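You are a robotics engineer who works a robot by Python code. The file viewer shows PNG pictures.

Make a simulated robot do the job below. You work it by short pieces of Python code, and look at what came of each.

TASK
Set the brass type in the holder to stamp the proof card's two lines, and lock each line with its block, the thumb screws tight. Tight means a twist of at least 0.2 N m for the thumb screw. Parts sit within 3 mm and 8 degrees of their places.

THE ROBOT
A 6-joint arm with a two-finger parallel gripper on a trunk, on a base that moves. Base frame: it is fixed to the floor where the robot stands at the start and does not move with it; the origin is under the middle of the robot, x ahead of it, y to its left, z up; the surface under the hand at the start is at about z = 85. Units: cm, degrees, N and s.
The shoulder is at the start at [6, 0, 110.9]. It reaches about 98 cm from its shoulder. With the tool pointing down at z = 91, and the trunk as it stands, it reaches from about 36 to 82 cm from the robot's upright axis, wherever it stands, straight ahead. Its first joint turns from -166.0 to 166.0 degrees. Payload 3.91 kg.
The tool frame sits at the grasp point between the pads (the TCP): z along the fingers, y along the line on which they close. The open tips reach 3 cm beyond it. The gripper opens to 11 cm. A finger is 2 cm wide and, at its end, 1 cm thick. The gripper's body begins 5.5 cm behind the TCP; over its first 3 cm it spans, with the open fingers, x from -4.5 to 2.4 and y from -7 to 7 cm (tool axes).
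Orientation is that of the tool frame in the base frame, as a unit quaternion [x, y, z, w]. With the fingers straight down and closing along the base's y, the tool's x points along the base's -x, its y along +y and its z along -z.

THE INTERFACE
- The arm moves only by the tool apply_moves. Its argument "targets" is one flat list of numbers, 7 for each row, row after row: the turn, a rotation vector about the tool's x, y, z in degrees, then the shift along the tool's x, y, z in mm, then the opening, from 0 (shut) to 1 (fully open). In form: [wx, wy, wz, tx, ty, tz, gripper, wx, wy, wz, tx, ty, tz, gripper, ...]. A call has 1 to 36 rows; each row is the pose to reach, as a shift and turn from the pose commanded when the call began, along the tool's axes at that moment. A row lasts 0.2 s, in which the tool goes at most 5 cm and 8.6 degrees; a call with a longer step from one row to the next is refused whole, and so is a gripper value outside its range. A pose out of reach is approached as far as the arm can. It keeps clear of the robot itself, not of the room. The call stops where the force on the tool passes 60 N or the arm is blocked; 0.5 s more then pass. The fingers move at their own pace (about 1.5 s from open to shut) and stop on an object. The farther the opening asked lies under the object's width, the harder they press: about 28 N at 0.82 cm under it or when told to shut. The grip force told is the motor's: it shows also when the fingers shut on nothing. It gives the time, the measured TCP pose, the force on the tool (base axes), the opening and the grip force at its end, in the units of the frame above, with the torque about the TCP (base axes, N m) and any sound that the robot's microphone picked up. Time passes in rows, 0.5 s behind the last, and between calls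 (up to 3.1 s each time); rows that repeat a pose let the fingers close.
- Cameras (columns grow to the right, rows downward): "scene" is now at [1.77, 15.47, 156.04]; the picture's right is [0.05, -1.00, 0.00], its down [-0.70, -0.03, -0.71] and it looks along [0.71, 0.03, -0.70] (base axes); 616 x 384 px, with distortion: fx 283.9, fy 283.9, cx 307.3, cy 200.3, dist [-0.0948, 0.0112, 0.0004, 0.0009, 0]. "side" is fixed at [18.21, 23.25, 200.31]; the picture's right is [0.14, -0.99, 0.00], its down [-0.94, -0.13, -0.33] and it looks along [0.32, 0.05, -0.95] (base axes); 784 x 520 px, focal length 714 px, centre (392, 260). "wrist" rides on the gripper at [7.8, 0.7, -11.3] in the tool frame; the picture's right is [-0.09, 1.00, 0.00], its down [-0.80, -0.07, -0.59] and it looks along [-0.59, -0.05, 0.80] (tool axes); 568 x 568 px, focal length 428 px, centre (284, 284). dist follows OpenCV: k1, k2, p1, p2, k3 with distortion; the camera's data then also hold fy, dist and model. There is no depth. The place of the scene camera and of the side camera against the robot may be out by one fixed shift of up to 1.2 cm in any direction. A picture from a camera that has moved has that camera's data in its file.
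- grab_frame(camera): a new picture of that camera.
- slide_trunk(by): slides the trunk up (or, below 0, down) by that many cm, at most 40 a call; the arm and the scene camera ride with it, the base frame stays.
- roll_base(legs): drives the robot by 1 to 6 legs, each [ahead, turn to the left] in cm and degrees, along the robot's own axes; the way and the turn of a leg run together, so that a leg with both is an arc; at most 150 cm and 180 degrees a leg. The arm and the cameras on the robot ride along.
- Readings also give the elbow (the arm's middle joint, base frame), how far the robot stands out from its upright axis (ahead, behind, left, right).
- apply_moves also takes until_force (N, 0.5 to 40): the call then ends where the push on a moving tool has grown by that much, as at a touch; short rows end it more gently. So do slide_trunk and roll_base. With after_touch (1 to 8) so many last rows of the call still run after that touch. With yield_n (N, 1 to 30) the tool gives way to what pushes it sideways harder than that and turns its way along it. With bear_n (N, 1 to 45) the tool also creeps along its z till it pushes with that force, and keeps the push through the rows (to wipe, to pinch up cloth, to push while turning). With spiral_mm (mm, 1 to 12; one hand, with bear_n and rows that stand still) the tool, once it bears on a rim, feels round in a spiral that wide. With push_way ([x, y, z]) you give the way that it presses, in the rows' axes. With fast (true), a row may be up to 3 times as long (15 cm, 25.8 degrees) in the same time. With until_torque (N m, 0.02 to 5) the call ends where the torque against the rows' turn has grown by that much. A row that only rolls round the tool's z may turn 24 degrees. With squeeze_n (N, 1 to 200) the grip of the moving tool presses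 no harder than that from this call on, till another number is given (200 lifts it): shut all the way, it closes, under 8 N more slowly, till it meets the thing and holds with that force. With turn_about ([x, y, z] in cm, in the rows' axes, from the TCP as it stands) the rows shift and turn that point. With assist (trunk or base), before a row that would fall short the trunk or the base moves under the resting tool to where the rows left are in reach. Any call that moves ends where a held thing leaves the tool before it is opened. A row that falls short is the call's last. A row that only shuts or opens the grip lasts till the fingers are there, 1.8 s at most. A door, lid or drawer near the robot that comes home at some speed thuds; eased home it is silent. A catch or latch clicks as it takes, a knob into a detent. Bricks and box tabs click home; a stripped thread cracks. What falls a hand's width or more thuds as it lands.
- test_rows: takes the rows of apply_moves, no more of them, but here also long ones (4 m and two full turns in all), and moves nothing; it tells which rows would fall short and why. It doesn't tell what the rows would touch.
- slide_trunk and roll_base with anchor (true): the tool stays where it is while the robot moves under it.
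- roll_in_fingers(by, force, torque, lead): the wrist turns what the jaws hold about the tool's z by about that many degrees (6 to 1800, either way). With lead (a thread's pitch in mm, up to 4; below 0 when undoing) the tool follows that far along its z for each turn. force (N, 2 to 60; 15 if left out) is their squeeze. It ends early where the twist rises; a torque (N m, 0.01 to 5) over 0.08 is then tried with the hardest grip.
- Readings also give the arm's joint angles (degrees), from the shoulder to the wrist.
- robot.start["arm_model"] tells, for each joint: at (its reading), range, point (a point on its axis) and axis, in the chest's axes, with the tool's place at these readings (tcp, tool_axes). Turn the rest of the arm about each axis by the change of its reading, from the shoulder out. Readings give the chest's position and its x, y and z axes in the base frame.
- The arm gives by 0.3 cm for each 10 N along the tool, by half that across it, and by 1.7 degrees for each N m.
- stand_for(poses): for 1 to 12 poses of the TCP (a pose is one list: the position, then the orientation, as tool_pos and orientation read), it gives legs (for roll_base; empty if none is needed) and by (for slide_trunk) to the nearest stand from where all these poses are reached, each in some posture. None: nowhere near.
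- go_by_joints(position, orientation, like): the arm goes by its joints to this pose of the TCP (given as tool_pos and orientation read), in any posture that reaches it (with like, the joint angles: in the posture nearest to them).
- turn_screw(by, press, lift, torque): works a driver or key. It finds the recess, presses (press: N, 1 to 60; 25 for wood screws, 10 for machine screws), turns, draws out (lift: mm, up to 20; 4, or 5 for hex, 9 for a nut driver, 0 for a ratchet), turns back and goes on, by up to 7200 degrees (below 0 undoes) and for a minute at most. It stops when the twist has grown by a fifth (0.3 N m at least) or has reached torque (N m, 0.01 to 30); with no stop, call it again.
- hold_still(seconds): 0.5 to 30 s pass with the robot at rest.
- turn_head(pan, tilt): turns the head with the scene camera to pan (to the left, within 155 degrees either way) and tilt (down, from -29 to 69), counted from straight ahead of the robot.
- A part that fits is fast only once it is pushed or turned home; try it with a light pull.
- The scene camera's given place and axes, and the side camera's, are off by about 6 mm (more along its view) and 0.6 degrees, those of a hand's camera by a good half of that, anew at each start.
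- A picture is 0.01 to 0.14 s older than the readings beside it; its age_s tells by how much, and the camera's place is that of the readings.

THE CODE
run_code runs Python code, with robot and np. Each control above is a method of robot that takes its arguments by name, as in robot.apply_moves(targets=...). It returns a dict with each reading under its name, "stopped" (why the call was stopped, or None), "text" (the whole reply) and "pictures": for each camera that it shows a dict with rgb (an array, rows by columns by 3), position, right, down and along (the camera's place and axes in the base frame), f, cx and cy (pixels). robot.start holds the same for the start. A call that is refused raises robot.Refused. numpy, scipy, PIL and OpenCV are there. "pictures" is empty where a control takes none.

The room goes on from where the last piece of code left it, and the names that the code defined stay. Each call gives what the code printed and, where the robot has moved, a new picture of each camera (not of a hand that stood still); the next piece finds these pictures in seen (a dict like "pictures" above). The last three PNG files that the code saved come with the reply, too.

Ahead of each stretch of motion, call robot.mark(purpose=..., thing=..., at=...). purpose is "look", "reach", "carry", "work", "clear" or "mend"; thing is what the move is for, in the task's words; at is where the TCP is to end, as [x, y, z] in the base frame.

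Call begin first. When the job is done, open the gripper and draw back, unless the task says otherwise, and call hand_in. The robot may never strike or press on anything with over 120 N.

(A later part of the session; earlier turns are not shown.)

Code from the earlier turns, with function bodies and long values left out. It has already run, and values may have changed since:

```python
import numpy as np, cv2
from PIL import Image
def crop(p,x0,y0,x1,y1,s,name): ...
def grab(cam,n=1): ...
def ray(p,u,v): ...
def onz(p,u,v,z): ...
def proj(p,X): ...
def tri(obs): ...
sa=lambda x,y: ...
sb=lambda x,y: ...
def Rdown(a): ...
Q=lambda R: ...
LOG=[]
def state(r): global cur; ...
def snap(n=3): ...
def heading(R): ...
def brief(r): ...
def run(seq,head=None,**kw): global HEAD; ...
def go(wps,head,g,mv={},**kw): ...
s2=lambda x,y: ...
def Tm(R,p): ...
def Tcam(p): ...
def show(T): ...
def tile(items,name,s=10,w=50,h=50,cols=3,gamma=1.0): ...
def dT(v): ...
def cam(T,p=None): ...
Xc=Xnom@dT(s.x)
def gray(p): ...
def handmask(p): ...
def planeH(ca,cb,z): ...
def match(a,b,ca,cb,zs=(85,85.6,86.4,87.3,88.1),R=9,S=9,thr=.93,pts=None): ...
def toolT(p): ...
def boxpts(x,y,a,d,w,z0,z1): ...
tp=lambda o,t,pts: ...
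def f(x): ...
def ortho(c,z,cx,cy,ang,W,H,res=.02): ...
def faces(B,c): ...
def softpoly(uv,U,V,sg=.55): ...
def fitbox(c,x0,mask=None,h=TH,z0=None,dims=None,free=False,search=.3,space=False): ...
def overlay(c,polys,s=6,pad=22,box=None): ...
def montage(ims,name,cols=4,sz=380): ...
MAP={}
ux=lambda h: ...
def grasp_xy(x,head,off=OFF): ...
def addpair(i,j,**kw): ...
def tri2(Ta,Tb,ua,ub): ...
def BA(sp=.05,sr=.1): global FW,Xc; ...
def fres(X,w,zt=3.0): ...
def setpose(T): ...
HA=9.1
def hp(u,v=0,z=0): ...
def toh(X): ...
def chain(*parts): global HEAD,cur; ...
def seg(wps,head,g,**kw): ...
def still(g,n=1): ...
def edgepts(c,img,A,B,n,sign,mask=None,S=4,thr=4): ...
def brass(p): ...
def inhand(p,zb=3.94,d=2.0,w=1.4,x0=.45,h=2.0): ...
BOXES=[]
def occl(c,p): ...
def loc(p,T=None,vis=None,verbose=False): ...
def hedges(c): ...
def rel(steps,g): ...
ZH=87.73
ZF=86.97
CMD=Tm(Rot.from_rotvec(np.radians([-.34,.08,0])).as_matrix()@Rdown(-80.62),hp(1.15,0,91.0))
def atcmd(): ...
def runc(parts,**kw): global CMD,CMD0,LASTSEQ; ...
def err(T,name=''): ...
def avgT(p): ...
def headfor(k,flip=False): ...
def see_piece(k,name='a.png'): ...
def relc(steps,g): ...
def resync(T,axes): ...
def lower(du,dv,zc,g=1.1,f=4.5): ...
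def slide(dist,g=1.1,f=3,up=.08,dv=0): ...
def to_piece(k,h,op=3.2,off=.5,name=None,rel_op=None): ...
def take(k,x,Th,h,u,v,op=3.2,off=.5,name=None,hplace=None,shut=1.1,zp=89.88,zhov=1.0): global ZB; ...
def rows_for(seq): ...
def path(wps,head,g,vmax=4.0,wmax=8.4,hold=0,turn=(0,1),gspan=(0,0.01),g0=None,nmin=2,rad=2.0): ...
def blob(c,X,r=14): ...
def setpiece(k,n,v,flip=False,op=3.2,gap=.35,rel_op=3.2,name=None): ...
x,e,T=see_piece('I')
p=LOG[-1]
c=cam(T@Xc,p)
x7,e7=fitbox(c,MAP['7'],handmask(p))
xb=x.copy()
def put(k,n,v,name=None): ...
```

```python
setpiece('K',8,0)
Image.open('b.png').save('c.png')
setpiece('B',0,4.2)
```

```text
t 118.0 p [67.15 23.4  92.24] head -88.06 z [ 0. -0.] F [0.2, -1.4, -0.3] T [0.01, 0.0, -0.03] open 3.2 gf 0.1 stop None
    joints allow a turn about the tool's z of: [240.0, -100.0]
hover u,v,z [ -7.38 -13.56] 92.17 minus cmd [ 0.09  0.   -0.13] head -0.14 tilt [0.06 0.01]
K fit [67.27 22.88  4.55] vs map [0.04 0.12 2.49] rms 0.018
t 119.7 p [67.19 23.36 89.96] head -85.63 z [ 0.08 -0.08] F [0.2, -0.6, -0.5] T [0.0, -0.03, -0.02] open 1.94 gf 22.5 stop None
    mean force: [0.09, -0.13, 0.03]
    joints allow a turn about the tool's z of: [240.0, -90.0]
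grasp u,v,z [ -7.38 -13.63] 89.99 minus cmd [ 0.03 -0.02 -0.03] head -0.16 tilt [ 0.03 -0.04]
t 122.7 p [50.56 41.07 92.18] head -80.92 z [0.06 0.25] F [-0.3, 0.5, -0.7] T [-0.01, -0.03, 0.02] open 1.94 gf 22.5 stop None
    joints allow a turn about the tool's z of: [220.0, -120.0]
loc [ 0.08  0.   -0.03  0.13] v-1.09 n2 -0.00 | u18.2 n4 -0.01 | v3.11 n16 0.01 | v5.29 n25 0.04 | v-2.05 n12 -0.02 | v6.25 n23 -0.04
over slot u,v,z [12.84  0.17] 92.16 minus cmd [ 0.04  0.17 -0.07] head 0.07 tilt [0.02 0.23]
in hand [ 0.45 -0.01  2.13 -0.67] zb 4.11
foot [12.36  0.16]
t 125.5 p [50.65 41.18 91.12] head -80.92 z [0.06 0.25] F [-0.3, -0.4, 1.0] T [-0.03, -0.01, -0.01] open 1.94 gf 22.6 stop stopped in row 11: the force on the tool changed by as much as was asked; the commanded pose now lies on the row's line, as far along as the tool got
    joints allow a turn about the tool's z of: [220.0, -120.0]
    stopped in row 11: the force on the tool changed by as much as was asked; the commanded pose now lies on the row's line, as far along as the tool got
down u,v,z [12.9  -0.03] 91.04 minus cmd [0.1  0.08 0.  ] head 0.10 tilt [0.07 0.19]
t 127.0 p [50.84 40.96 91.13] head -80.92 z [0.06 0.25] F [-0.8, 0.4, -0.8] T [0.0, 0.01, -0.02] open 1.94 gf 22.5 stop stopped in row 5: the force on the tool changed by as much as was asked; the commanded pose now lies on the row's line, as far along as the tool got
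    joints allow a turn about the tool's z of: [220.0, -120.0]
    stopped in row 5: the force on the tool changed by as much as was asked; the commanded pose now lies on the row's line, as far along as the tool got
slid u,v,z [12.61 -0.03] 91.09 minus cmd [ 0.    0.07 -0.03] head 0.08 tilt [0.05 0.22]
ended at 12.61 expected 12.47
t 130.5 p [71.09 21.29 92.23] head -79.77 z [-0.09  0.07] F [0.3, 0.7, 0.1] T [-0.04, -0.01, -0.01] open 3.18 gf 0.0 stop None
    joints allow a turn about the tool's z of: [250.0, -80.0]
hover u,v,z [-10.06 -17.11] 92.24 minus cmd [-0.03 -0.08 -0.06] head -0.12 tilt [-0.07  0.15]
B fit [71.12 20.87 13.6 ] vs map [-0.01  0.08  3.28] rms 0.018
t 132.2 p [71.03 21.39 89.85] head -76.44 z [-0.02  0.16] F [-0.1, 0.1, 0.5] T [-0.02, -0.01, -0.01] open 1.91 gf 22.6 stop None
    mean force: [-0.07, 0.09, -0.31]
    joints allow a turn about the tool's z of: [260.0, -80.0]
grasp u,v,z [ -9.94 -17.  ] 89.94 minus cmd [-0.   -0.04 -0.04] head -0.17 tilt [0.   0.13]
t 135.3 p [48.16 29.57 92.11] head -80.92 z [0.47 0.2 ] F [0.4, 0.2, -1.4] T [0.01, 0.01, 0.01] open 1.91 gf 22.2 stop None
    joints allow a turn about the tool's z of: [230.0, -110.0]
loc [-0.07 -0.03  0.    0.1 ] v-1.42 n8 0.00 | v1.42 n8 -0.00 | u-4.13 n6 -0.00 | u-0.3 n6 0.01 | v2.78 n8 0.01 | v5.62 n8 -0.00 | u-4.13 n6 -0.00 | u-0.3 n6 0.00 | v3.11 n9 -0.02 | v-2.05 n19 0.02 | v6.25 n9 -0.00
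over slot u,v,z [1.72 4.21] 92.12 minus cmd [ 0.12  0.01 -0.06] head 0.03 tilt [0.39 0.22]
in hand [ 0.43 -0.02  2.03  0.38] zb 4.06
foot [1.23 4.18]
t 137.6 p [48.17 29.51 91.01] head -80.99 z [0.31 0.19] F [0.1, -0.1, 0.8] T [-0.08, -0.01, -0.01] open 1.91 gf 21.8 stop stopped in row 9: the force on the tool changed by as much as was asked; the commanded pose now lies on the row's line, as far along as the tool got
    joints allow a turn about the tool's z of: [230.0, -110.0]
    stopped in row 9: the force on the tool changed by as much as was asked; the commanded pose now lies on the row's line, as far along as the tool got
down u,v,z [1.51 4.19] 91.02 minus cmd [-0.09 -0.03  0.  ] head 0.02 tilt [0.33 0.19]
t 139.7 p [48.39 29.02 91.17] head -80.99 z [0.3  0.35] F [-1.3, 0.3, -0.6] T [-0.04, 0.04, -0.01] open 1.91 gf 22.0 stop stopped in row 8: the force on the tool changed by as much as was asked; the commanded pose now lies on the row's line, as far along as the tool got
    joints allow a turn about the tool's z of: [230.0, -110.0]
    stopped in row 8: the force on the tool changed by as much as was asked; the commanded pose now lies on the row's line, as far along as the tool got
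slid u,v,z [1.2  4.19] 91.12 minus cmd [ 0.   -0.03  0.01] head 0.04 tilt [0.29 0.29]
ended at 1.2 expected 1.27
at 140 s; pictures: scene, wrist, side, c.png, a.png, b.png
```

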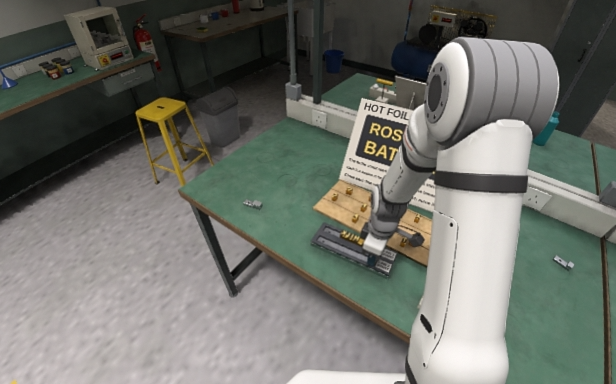

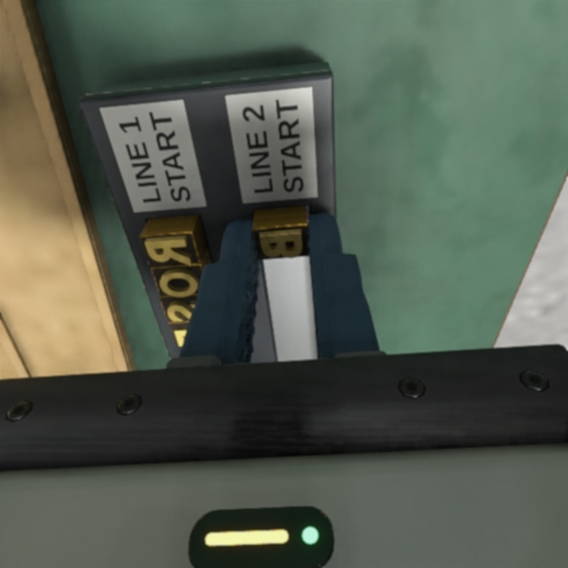

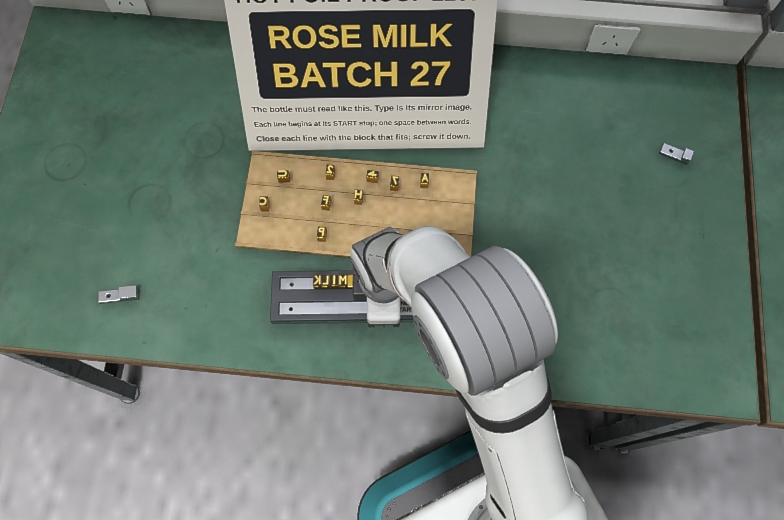

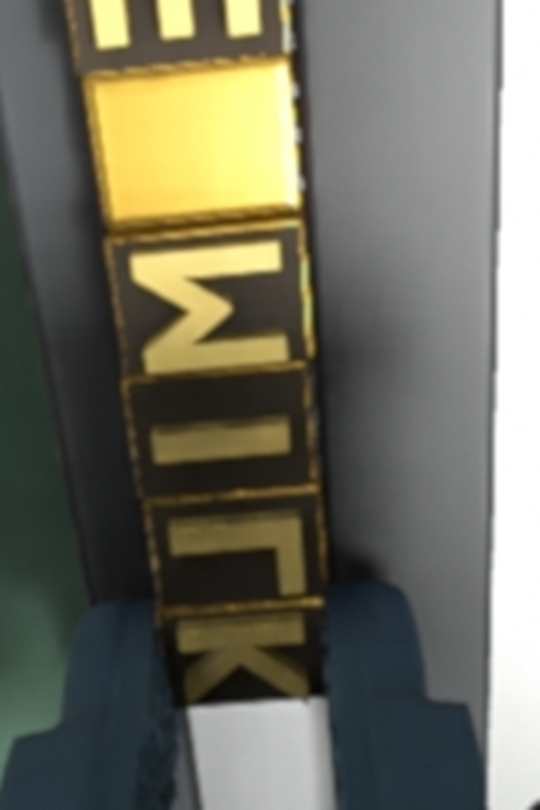

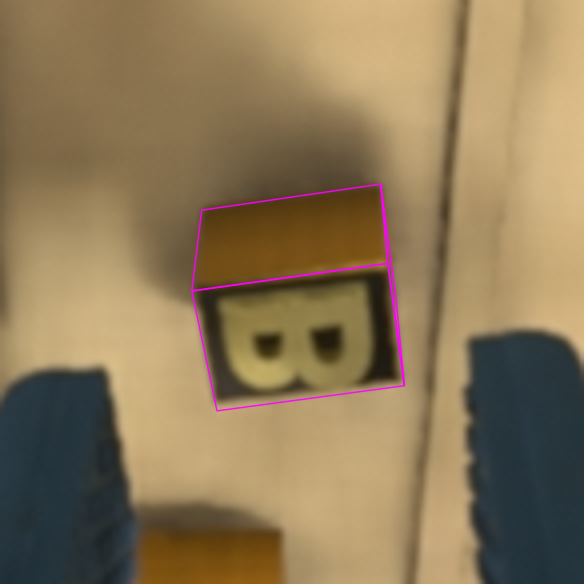

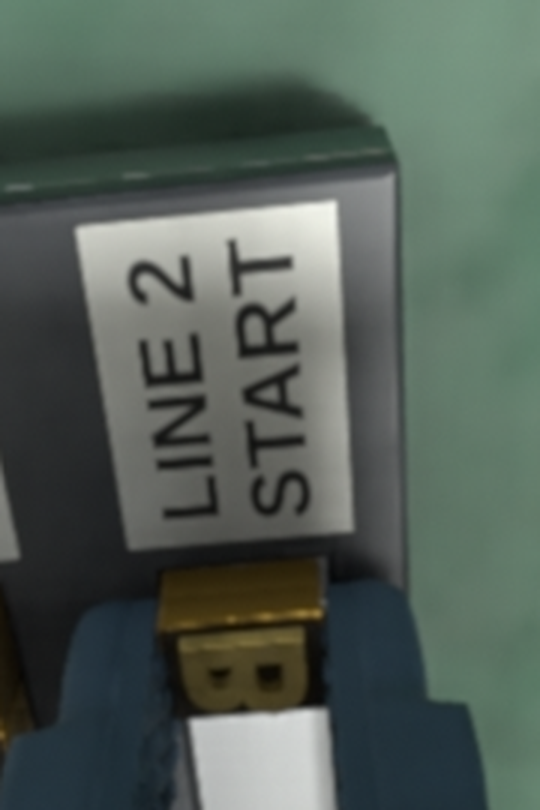

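```python
setpiece('A',1,4.2)
Image.open('a.png').save('c.png')
setpiece('T',2,4.2)
```

```text
t 142.9 p [71.75 25.83 92.36] head -83.19 z [ 0. -0.] F [0.1, 0.1, 0.4] T [0.01, 0.0, 0.0] open 3.21 gf 0.0 stop None
    joints allow a turn about the tool's z of: [250.0, -90.0]
hover u,v,z [ -5.66 -18.42] 92.35 minus cmd [-0.03  0.12  0.05] head -0.39 tilt [-0.    0.03]
A fit [71.85 25.41  8.46] vs map [-0.03  0.04  1.24] rms 0.019
t 144.8 p [71.85 26.06 89.84] head -81.72 z [0.16 0.01] F [0.0, -0.1, -0.4] T [-0.01, 0.0, -0.03] open 1.91 gf 22.6 stop None
    mean force: [0.1, 0.08, -0.28]
    joints allow a turn about the tool's z of: [250.0, -90.0]
grasp u,v,z [ -5.47 -18.54] 89.84 minus cmd [ 0.11  0.03 -0.06] head -0.26 tilt [ 0.06 -0.03]
t 147.8 p [47.81 30.9  92.11] head -80.92 z [0.05 0.41] F [-0.4, -0.8, -0.6] T [-0.03, 0.03, 0.0] open 1.91 gf 21.8 stop None
    joints allow a turn about the tool's z of: [230.0, -110.0]
loc [ 0.05 -0.04  0.02  0.2 ] v-1.42 n8 0.00 | v1.42 n8 -0.00 | u-4.13 n6 0.00 | u-0.3 n6 0.01 | v2.78 n8 0.01 | v5.62 n8 -0.00 | u-4.13 n6 -0.00 | u-0.3 n6 -0.00 | v3.11 n8 -0.01 | v-2.05 n21 -0.01 | v6.25 n12 0.00
over slot u,v,z [3.16 4.32] 92.14 minus cmd [0.16 0.12 0.06] head 0.17 tilt [0.   0.35]
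in hand [0.73 0.03 2.07 1.4 ] zb 3.96
foot [2.68 4.32]
t 149.3 p [48.06 30.97 91.75] head -80.92 z [-0.03  0.32] F [-0.7, -0.7, -0.3] T [-0.07, 0.06, -0.02] open 1.91 gf 22.6 stop stopped in row 5: the force on the tool changed by as much as was asked; the commanded pose now lies on the row's line, as far along as the tool got
    joints allow a turn about the tool's z of: [230.0, -110.0]
    stopped in row 5: the force on the tool changed by as much as was asked; the commanded pose now lies on the row's line, as far along as the tool got
down u,v,z [3.03 4.17] 91.74 minus cmd [0.03 0.05 0.  ] head 0.16 tilt [-0.    0.24]
Traceback (most recent call last):
  File "code42", line 2, in <module>
    setpiece('A',1,4.2)
    ~~~~~~~~^^^^^^^^^^^
  File "code38", line 20, in setpiece
    put(k,n,v,name=name)
    ~~~^^^^^^^^^^^^^^^^^
  File "code40", line 8, in put
    assert r['stopped'] and T[2,3]<ZF+ZB+.25,'not down'
           ^^^^^^^^^^^^^^^^^^^^^^^^^^^^^^^^^
AssertionError: not down
at 149 s; pictures: scene, wrist, side, a.png, b.png
```

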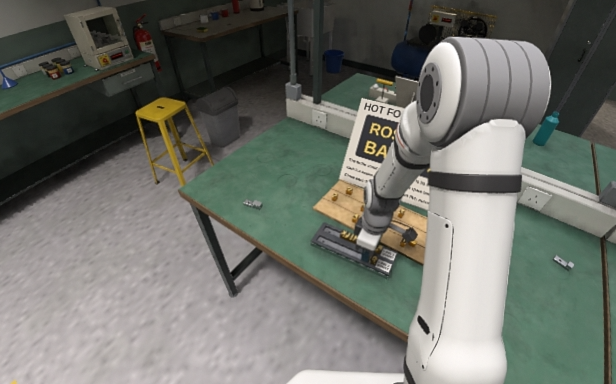

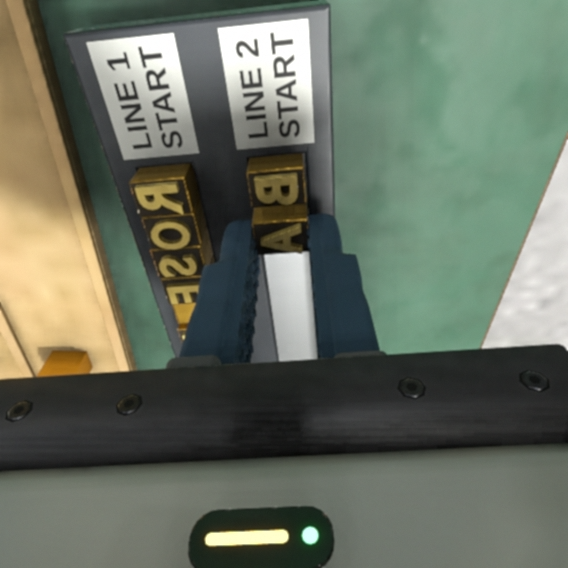

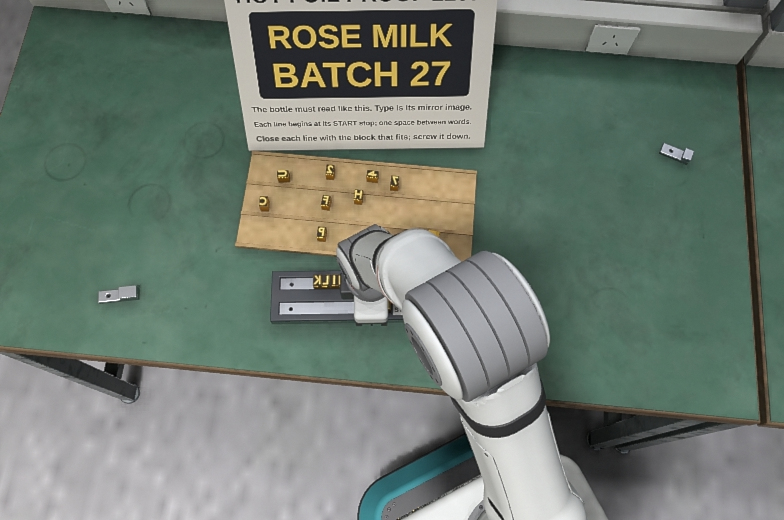

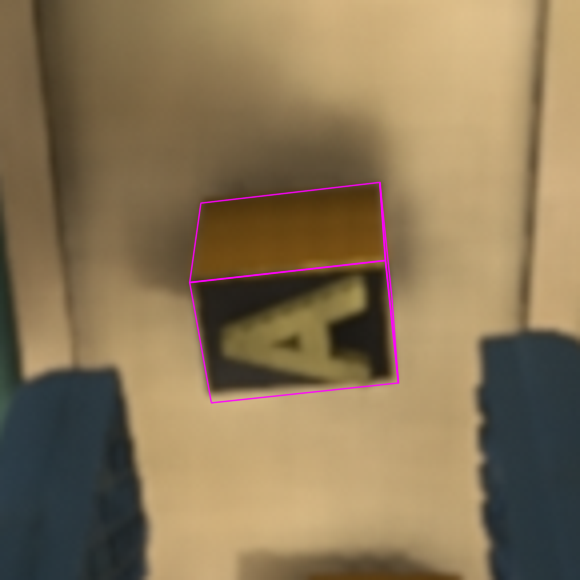

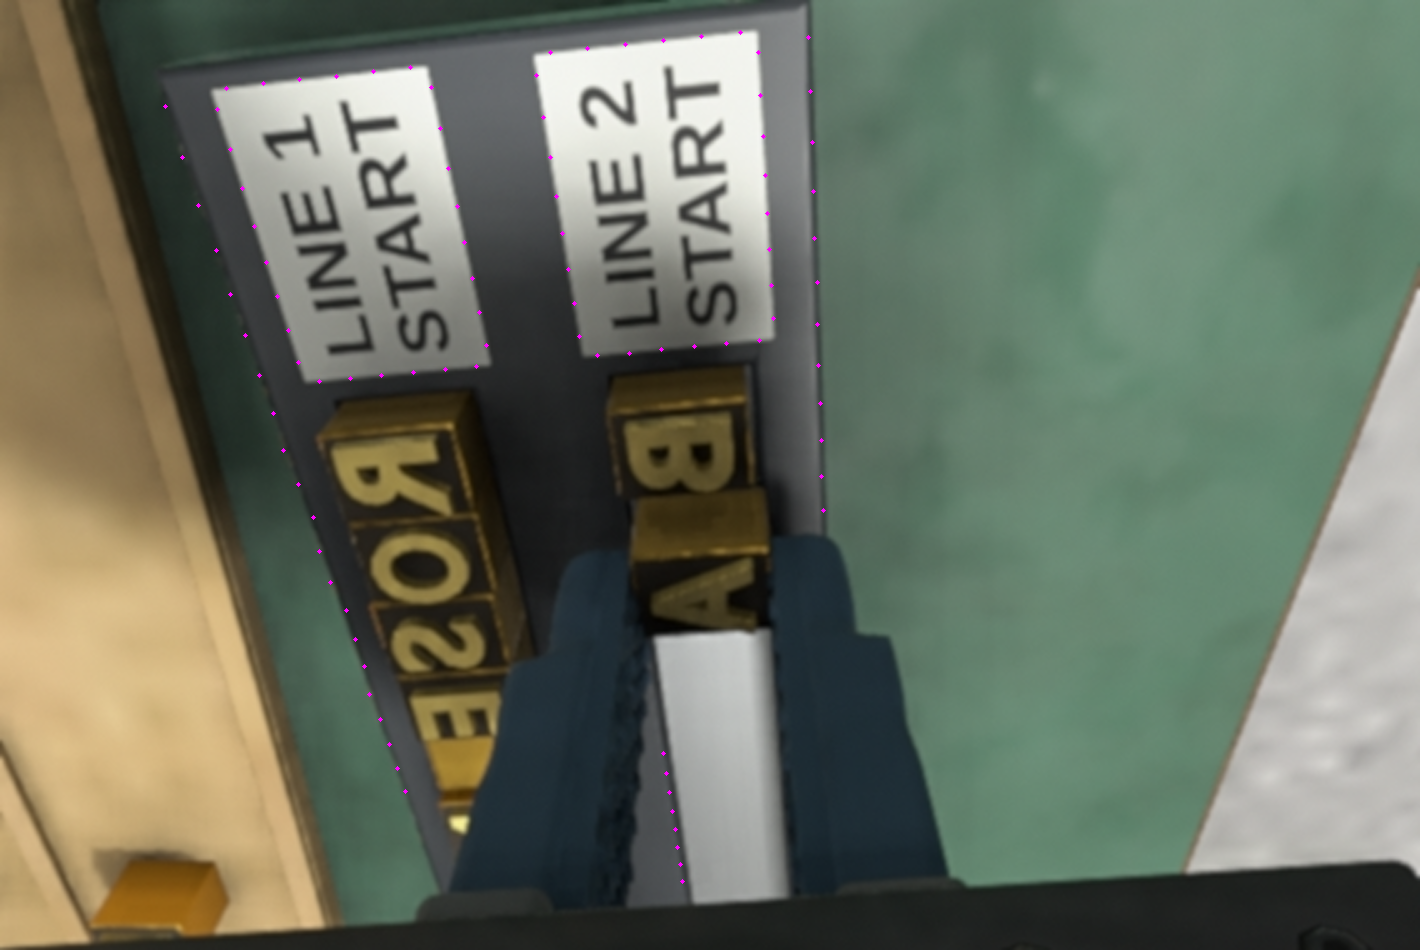

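```python
p=snap(8); T=loc(p,verbose=True); err(T); ih=inhand(p,zb=ZB); print(ih, toh((T@[.7,ih[1],ZB,1])[:3]))
c=cam(T@Xc,p); ctr=(T@[.7,0,ZB,1])[:3]
a=dict(c); a['rgb']=(255*(p['f32']/150).clip(0,1)**.8).astype(np.uint8)
polys=faces(boxpts(ctr[0],ctr[1],heading(T)+90,2.0,1.4,ctr[2],ctr[2]+2),c)+[[hp(u,4.2+v,ZH) for u,v in[(0,-1.05),(11,-1.05),(11,1.05),(0,1.05)]]]
Image.fromarray(overlay(a,polys,s=8,box=(230,140,340,300))).save('a.png')
```

```text
loc [-0.05 -0.    0.04  0.16] v-1.42 n8 0.01 | v1.42 n8 -0.00 | u-4.13 n6 0.00 | u-0.3 n6 0.00 | v2.78 n8 0.01 | v5.62 n8 -0.00 | u-4.13 n6 -0.00 | u-0.3 n6 -0.00 | v3.11 n9 -0.01 | v-2.05 n21 -0.02 | v6.25 n11 -0.00
 u,v,z [3.03 4.17] 91.74 minus cmd [ 0.03  0.05 -0.  ] head 0.16 tilt [-0.    0.24]
(np.float64(0.39116442948005736), np.float64(-0.024951752810291272), np.float64(2.1359782581074427), np.float64(-3.2360780227103376)) [2.35 4.14]
at 149 s; pictures: a.png
```

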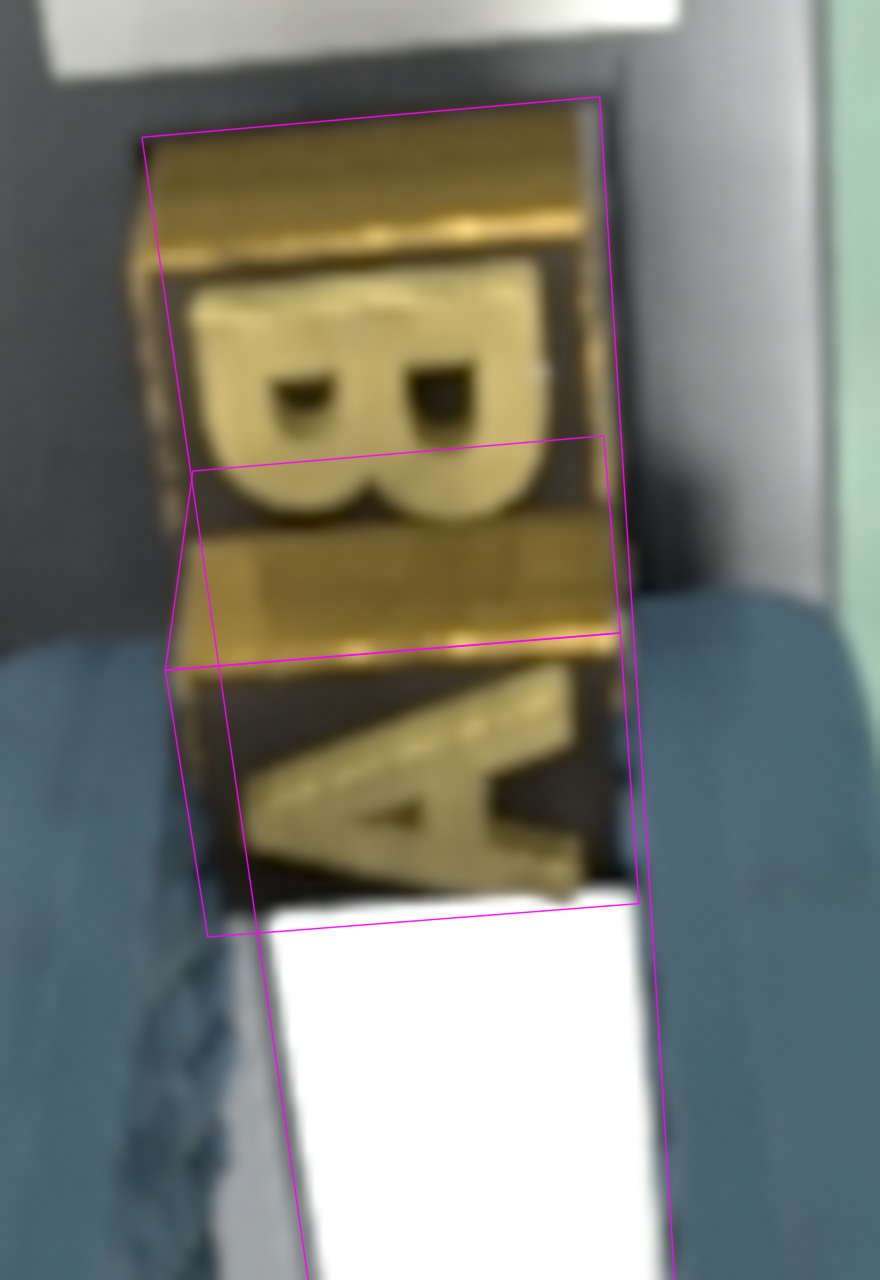

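```python
def finish(k,n,v,r,T,uc,name=None):
    fx=np.array(r['force'])@ux(HA); dv=float(np.clip(-.012*fx+.25*(v-toh(T[:3,3])[1]),-.05,.05))
    robot.mark(purpose='work',thing=name or 'type '+k,at=hp(uc,v,ZF+ZB).tolist())
    r,T,p=slide(max(.15,toh(T[:3,3])[0]-uc),up=.08,dv=dv,f=3.3)
    print('ended at',toh(T[:3,3])[0].round(2),'expected',round(uc,2))
    crop(p,160,20,380,290,3,'b.png')
    assert r['stopped'] and abs(toh(T[:3,3])[0]-uc)<.3
    BOXES.append((1.4*n,1.4*n+1.45,round(v/4.2)*4.2,89.2))
def lower2(dv,zc,g=1.1,f=4.5):
    z0=CMD[2,3]; zs=[z0+.04]+list(np.arange(z0-.1,zc+.2,-.2))+list(np.arange(zc+.14,zc-.5,-.085))
    r=runc([relc([(0,dv,z-z0) for z in zs],g)],until_force=f); p=snap(); T=loc(p)
    if r['stopped']: resync(T,[(0,0,1)])
    err(T,'down'); return r,T
robot.mark(purpose='carry',thing='type A',at=hp(2.9,4.2,ZF+ZB).tolist())
r,T=lower2(.06,ZF+ZB)
assert r['stopped'] and T[2,3]<ZF+ZB+.25,'not down'
finish('A',1,4.22,r,T,2.88)
```

```text
t 151.6 p [48.   30.87 90.96] head -80.92 z [0.06 0.25] F [-0.2, 0.0, 0.2] T [-0.03, 0.0, 0.01] open 1.91 gf 22.2 stop stopped in row 9: the force on the tool changed by as much as was asked; the commanded pose now lies on the row's line, as far along as the tool got
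    joints allow a turn about the tool's z of: [230.0, -110.0]
    stopped in row 9: the force on the tool changed by as much as was asked; the commanded pose now lies on the row's line, as far along as the tool got
down u,v,z [2.98 4.17] 91.07 minus cmd [-0.02 -0.01  0.  ] head 0.15 tilt [0.01 0.26]
t 153.1 p [48.11 30.67 91.18] head -80.92 z [-0.11  0.4 ] F [-1.3, -0.3, -0.2] T [0.04, 0.04, 0.02] open 1.91 gf 22.4 stop stopped in row 5: the force on the tool changed by as much as was asked; the commanded pose now lies on the row's line, as far along as the tool got
    joints allow a turn about the tool's z of: [230.0, -110.0]
    stopped in row 5: the force on the tool changed by as much as was asked; the commanded pose now lies on the row's line, as far along as the tool got
slid u,v,z [2.79 4.17] 91.11 minus cmd [ 0.   -0.02 -0.04] head 0.18 tilt [-0.06  0.35]
ended at 2.79 expected 2.88
at 153 s; pictures: scene, wrist, side, b.png
```

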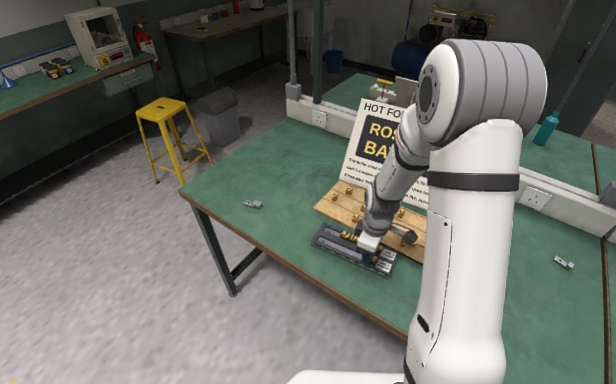

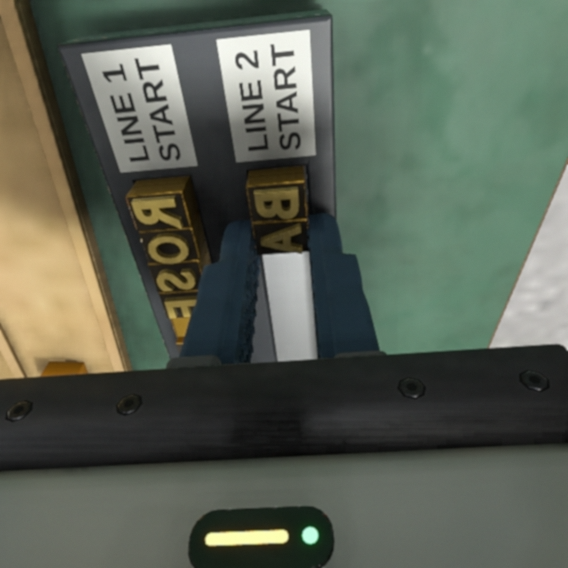

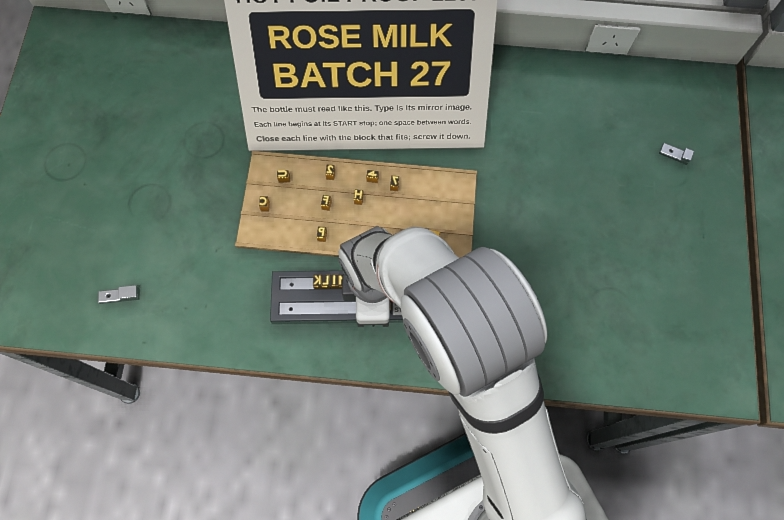

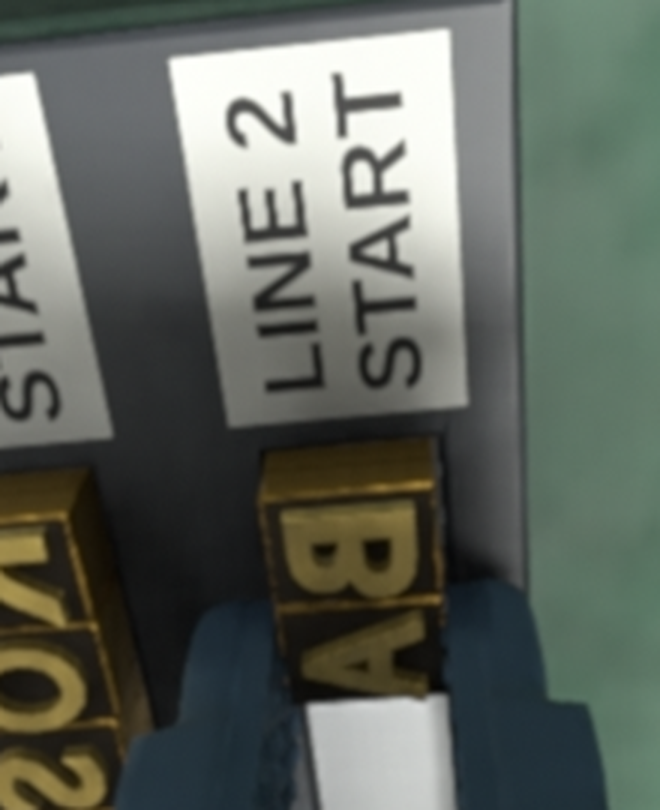

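```python
def put(k,n,v,name=None):
    p=snap(); T=loc(p,vis='b.png',verbose=True); err(T,'over slot'); ih=np.array(inhand(p,zb=ZB)); print('in hand',ih,'zb',round(ZB,2))
    foot=toh((T@[.5,0,ZB,1])[:3]); print('foot',foot)
    assert abs(foot[1]-v)<.3 and abs(ih[1])<.12 and .2<ih[0]<.85
    r,T=lower(max(0,ih[0]-.55),.68*(v-foot[1]),ZF+ZB,f=5.5)
    assert r['stopped'] and T[2,3]<ZF+ZB+.25,'not down'
    finish(k,n,v,r,T,1.27+1.4*n,name)
V2=4.22
setpiece('T',2,V2)
Image.open('a.png').save('c.png')
setpiece('C',3,V2)
```

```text
t 155.8 p [60.29 25.4  92.15] head -83.35 z [0.08 0.09] F [-0.5, -0.5, 0.1] T [-0.02, -0.02, -0.01] open 3.22 gf 0.1 stop None
    joints allow a turn about the tool's z of: [240.0, -100.0]
hover u,v,z [-4.37 -6.99] 92.18 minus cmd [-0.03 -0.   -0.12] head 0.19 tilt [0.06 0.01]
T fit [60.31 24.77  5.4 ] vs map [ 0.04 -0.05 -1.05] rms 0.022
t 157.5 p [60.29 25.32 89.86] head -84.57 z [0.08 0.08] F [0.5, -0.4, -0.7] T [0.01, -0.01, 0.01] open 1.93 gf 22.1 stop None
    mean force: [0.06, -0.08, 0.02]
    joints allow a turn about the tool's z of: [240.0, -100.0]
grasp u,v,z [-4.37 -7.06] 89.85 minus cmd [ 0.01 -0.04 -0.17] head -0.01 tilt [0.08 0.09]
t 160.2 p [47.73 32.25 92.16] head -81.15 z [0.12 0.5 ] F [-0.6, 1.2, -0.3] T [0.0, 0.04, 0.0] open 1.93 gf 22.8 stop None
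    joints allow a turn about the tool's z of: [230.0, -110.0]
loc [-0.02  0.03  0.09  0.14] v-1.42 n7 0.00 | v1.42 n6 -0.00 | u-0.3 n6 0.00 | v2.78 n6 0.01 | v5.62 n6 -0.01 | u-0.3 n6 -0.00 | v3.11 n9 -0.01 | v-2.05 n22 -0.00 | v6.25 n12 0.00
over slot u,v,z [4.48 4.19] 92.22 minus cmd [ 0.08 -0.03  0.14] head -0.16 tilt [0.08 0.43]
in hand [0.55 0.02 2.11 0.19] zb 3.97
foot [4.01 4.18]
t 162.3 p [47.73 32.32 91.01] head -81.24 z [0.06 0.25] F [0.2, 0.0, 0.9] T [0.0, 0.0, 0.04] open 1.93 gf 22.3 stop stopped in row 8: the force on the tool changed by as much as was asked; the commanded pose now lies on the row's line, as far along as the tool got
    joints allow a turn about the tool's z of: [230.0, -110.0]
    stopped in row 8: the force on the tool changed by as much as was asked; the commanded pose now lies on the row's line, as far along as the tool got
down u,v,z [4.47 4.25] 91.04 minus cmd [ 0.07 -0.    0.  ] head -0.19 tilt [0.09 0.3 ]
t 164.2 p [47.85 31.88 91.12] head -81.24 z [0.14 0.34] F [-0.6, 0.5, 0.5] T [0.02, 0.0, 0.0] open 1.93 gf 22.7 stop stopped in row 7: the force on the tool changed by as much as was asked; the commanded pose now lies on the row's line, as far along as the tool got
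    joints allow a turn about the tool's z of: [230.0, -110.0]
    stopped in row 7: the force on the tool changed by as much as was asked; the commanded pose now lies on the row's line, as far along as the tool got
slid u,v,z [4.11 4.2 ] 91.09 minus cmd [-0.   -0.04 -0.04] head -0.16 tilt [0.17 0.36]
ended at 4.11 expected 4.07
t 167.7 p [63.61 52.59 92.27] head -88.05 z [0.4  0.09] F [-0.5, 0.3, 0.2] T [0.02, 0.01, -0.04] open 3.19 gf 0.2 stop None
    joints allow a turn about the tool's z of: [220.0, -120.0]
hover u,v,z [ 21.96 -14.62] 92.24 minus cmd [-0.19  0.13 -0.06] head -0.08 tilt [0.34 0.09]
C fit [63.6  52.07  7.86] vs map [-0.1  -0.13  5.86] rms 0.021
t 169.4 p [63.62 52.63 89.9 ] head -82.46 z [0.16 0.01] F [0.9, -0.9, 0.0] T [0.01, -0.01, 0.0] open 1.92 gf 22.5 stop None
    mean force: [-0.03, -0.04, -0.14]
    joints allow a turn about the tool's z of: [220.0, -120.0]
grasp u,v,z [ 21.99 -14.63] 89.91 minus cmd [-0.17  0.01 -0.06] head -0.33 tilt [0.19 0.03]
t 172.6 p [47.46 33.57 91.95] head -80.76 z [0.07 0.09] F [-0.6, 1.0, -0.6] T [0.06, 0.06, 0.0] open 1.92 gf 22.6 stop None
    joints allow a turn about the tool's z of: [230.0, -110.0]
loc [ 0.02 -0.06  0.04  0.08] v-1.42 n4 0.01 | v1.42 n4 -0.00 | u-0.3 n6 0.00 | v2.78 n4 0.01 | v5.62 n3 -0.00 | u-0.3 n6 -0.00 | v3.11 n9 -0.01 | v-2.05 n23 0.00 | v6.25 n12 -0.00
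over slot u,v,z [5.74 4.27] 91.98 minus cmd [-0.06  0.05 -0.18] head 0.17 tilt [0.08 0.06]
in hand [ 0.34 -0.01  2.14  0.08] zb 4.03
foot [5.25 4.26]
t 174.9 p [47.65 33.54 91.06] head -80.76 z [0.15 0.17] F [-0.6, 0.1, 0.6] T [-0.01, 0.03, -0.03] open 1.92 gf 22.2 stop stopped in row 9: the force on the tool changed by as much as was asked; the commanded pose now lies on the row's line, as far along as the tool got
    joints allow a turn about the tool's z of: [230.0, -110.0]
    stopped in row 9: the force on the tool changed by as much as was asked; the commanded pose now lies on the row's line, as far along as the tool got
down u,v,z [5.74 4.19] 91.08 minus cmd [-0.06 -0.    0.  ] head 0.22 tilt [0.14 0.11]
t 176.9 p [47.66 33.29 91.16] head -80.76 z [0.07 0.09] F [-0.7, 0.9, -1.2] T [0.02, 0.0, 0.0] open 1.92 gf 22.4 stop stopped in row 8: the force on the tool changed by as much as was asked; the commanded pose now lies on the row's line, as far along as the tool got
    joints allow a turn about the tool's z of: [230.0, -110.0]
    stopped in row 8: the force on the tool changed by as much as was asked; the commanded pose now lies on the row's line, as far along as the tool got
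slid u,v,z [5.46 4.18] 91.19 minus cmd [-0.   -0.03  0.03] head 0.21 tilt [0.12 0.09]
ended at 5.46 expected 5.47
at 177 s; pictures: scene, wrist, side, c.png, a.png, b.png
```

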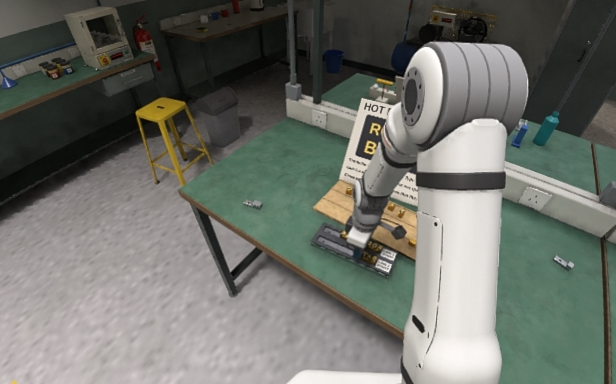

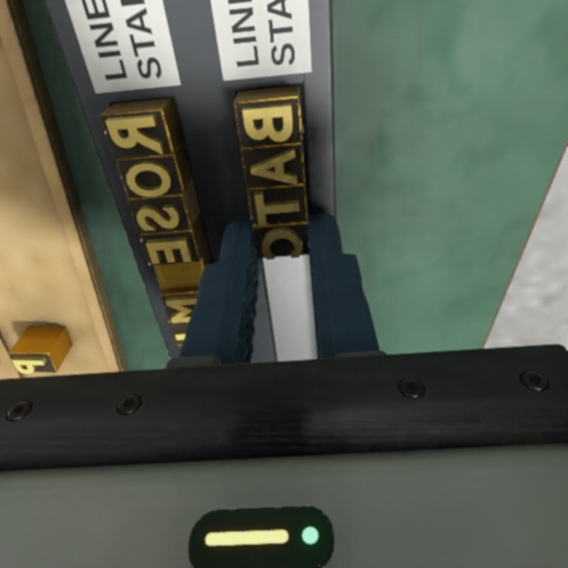

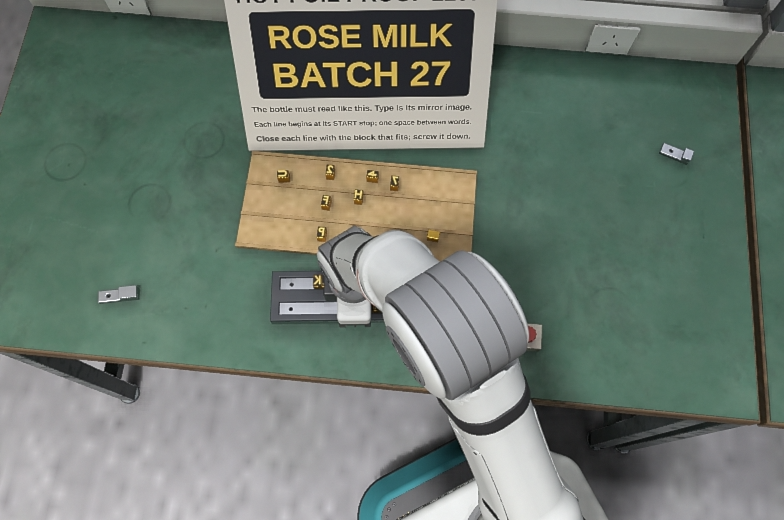

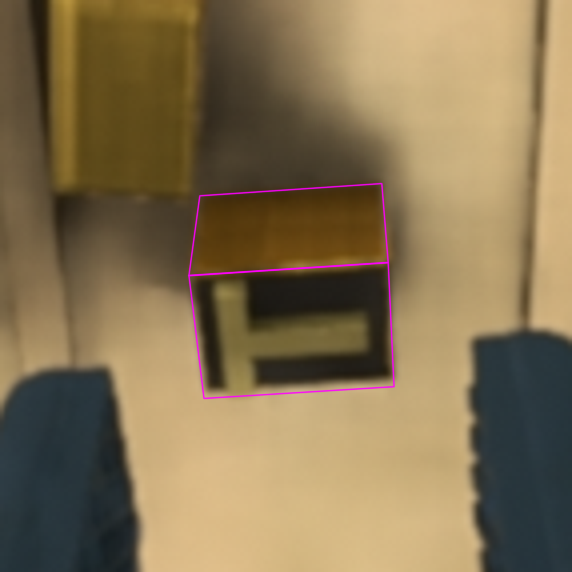

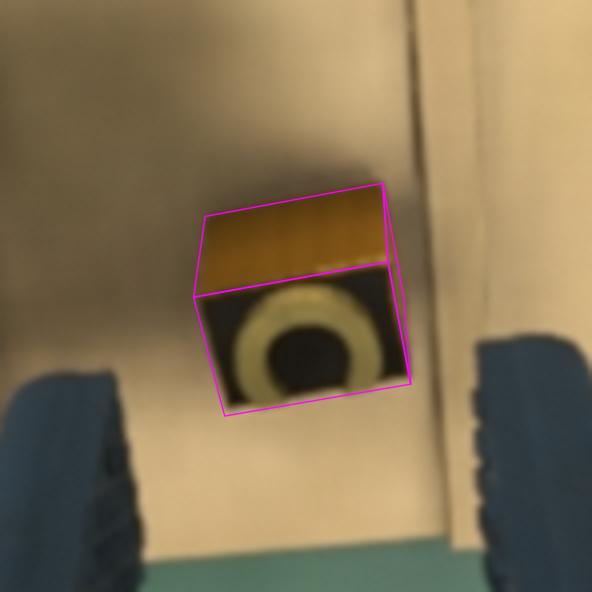

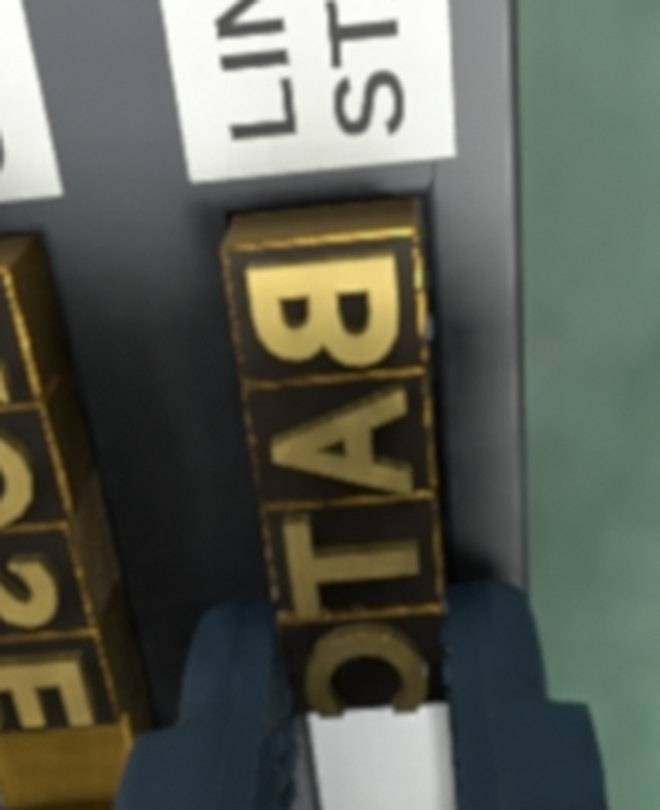

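```python
setpiece('H',4,V2)
Image.open('a.png').save('c.png')
MAP['s1']=np.array([62.0,22.6,88.0])
to_piece('s1',headfor('s1',True),op=3.2,off=.5,rel_op=3.2,name='space'); x,e,T=see_piece('s1')
```

```text
t 180.0 p [67.3  36.5  92.29] head -88.38 z [-0.08  0.24] F [0.7, 0.9, 0.6] T [0.0, -0.01, 0.02] open 3.2 gf 0.0 stop None
    joints allow a turn about the tool's z of: [230.0, -110.0]
hover u,v,z [  5.59 -15.78] 92.31 minus cmd [-0.23 -0.03  0.01] head 0.25 tilt [-0.09  0.33]
H fit [67.23 36.15  1.97] vs map [-0.04 -0.08  0.69] rms 0.022
t 181.8 p [67.36 36.83 89.97] head -87.89 z [-0.17  0.32] F [-1.1, 0.7, -0.9] T [0.04, 0.03, 0.0] open 1.91 gf 22.7 stop None
    mean force: [-0.5, 0.08, 0.02]
    joints allow a turn about the tool's z of: [230.0, -110.0]
grasp u,v,z [  5.9  -15.76] 89.97 minus cmd [ 0.01 -0.09  0.04] head 0.07 tilt [-0.21  0.31]
t 184.9 p [47.34 34.73 92.3 ] head -80.83 z [0.15 0.17] F [-0.3, 0.2, 0.5] T [0.0, 0.01, 0.0] open 1.91 gf 22.2 stop None
    joints allow a turn about the tool's z of: [230.0, -110.0]
loc [0.   0.14 0.03 0.16] v-1.42 n2 0.01 | v1.42 n1 -0.00 | u-0.3 n6 0.00 | v2.78 n1 0.01 | u-0.3 n6 -0.00 | v3.11 n8 -0.01 | v-2.05 n23 -0.01 | v6.25 n12 -0.00
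over slot u,v,z [7.04 4.36] 92.3 minus cmd [-0.16  0.14  0.09] head 0.23 tilt [0.15 0.14]
in hand [ 0.4  -0.03  2.17  1.02] zb 4.09
foot [6.55 4.34]
t 186.3 p [47.49 35.01 91.81] head -80.83 z [ 0.25 -0.06] F [-0.7, -0.7, 0.2] T [0.01, 0.03, -0.04] open 1.91 gf 21.8 stop stopped in row 4: the force on the tool changed by as much as was asked; the commanded pose now lies on the row's line, as far along as the tool got
    joints allow a turn about the tool's z of: [230.0, -110.0]
    stopped in row 4: the force on the tool changed by as much as was asked; the commanded pose now lies on the row's line, as far along as the tool got
down u,v,z [7.19 4.14] 91.79 minus cmd [-0.01  0.01  0.  ] head 0.17 tilt [ 0.2 -0. ]
Traceback (most recent call last):
  File "code46", line 2, in <module>
    setpiece('H',4,V2)
    ~~~~~~~~^^^^^^^^^^
  File "code38", line 20, in setpiece
    put(k,n,v,name=name)
    ~~~^^^^^^^^^^^^^^^^^
  File "code45", line 7, in put
    assert r['stopped'] and T[2,3]<ZF+ZB+.25,'not down'
           ^^^^^^^^^^^^^^^^^^^^^^^^^^^^^^^^^
AssertionError: not down
at 186 s; pictures: scene, wrist, side, a.png, b.png
```

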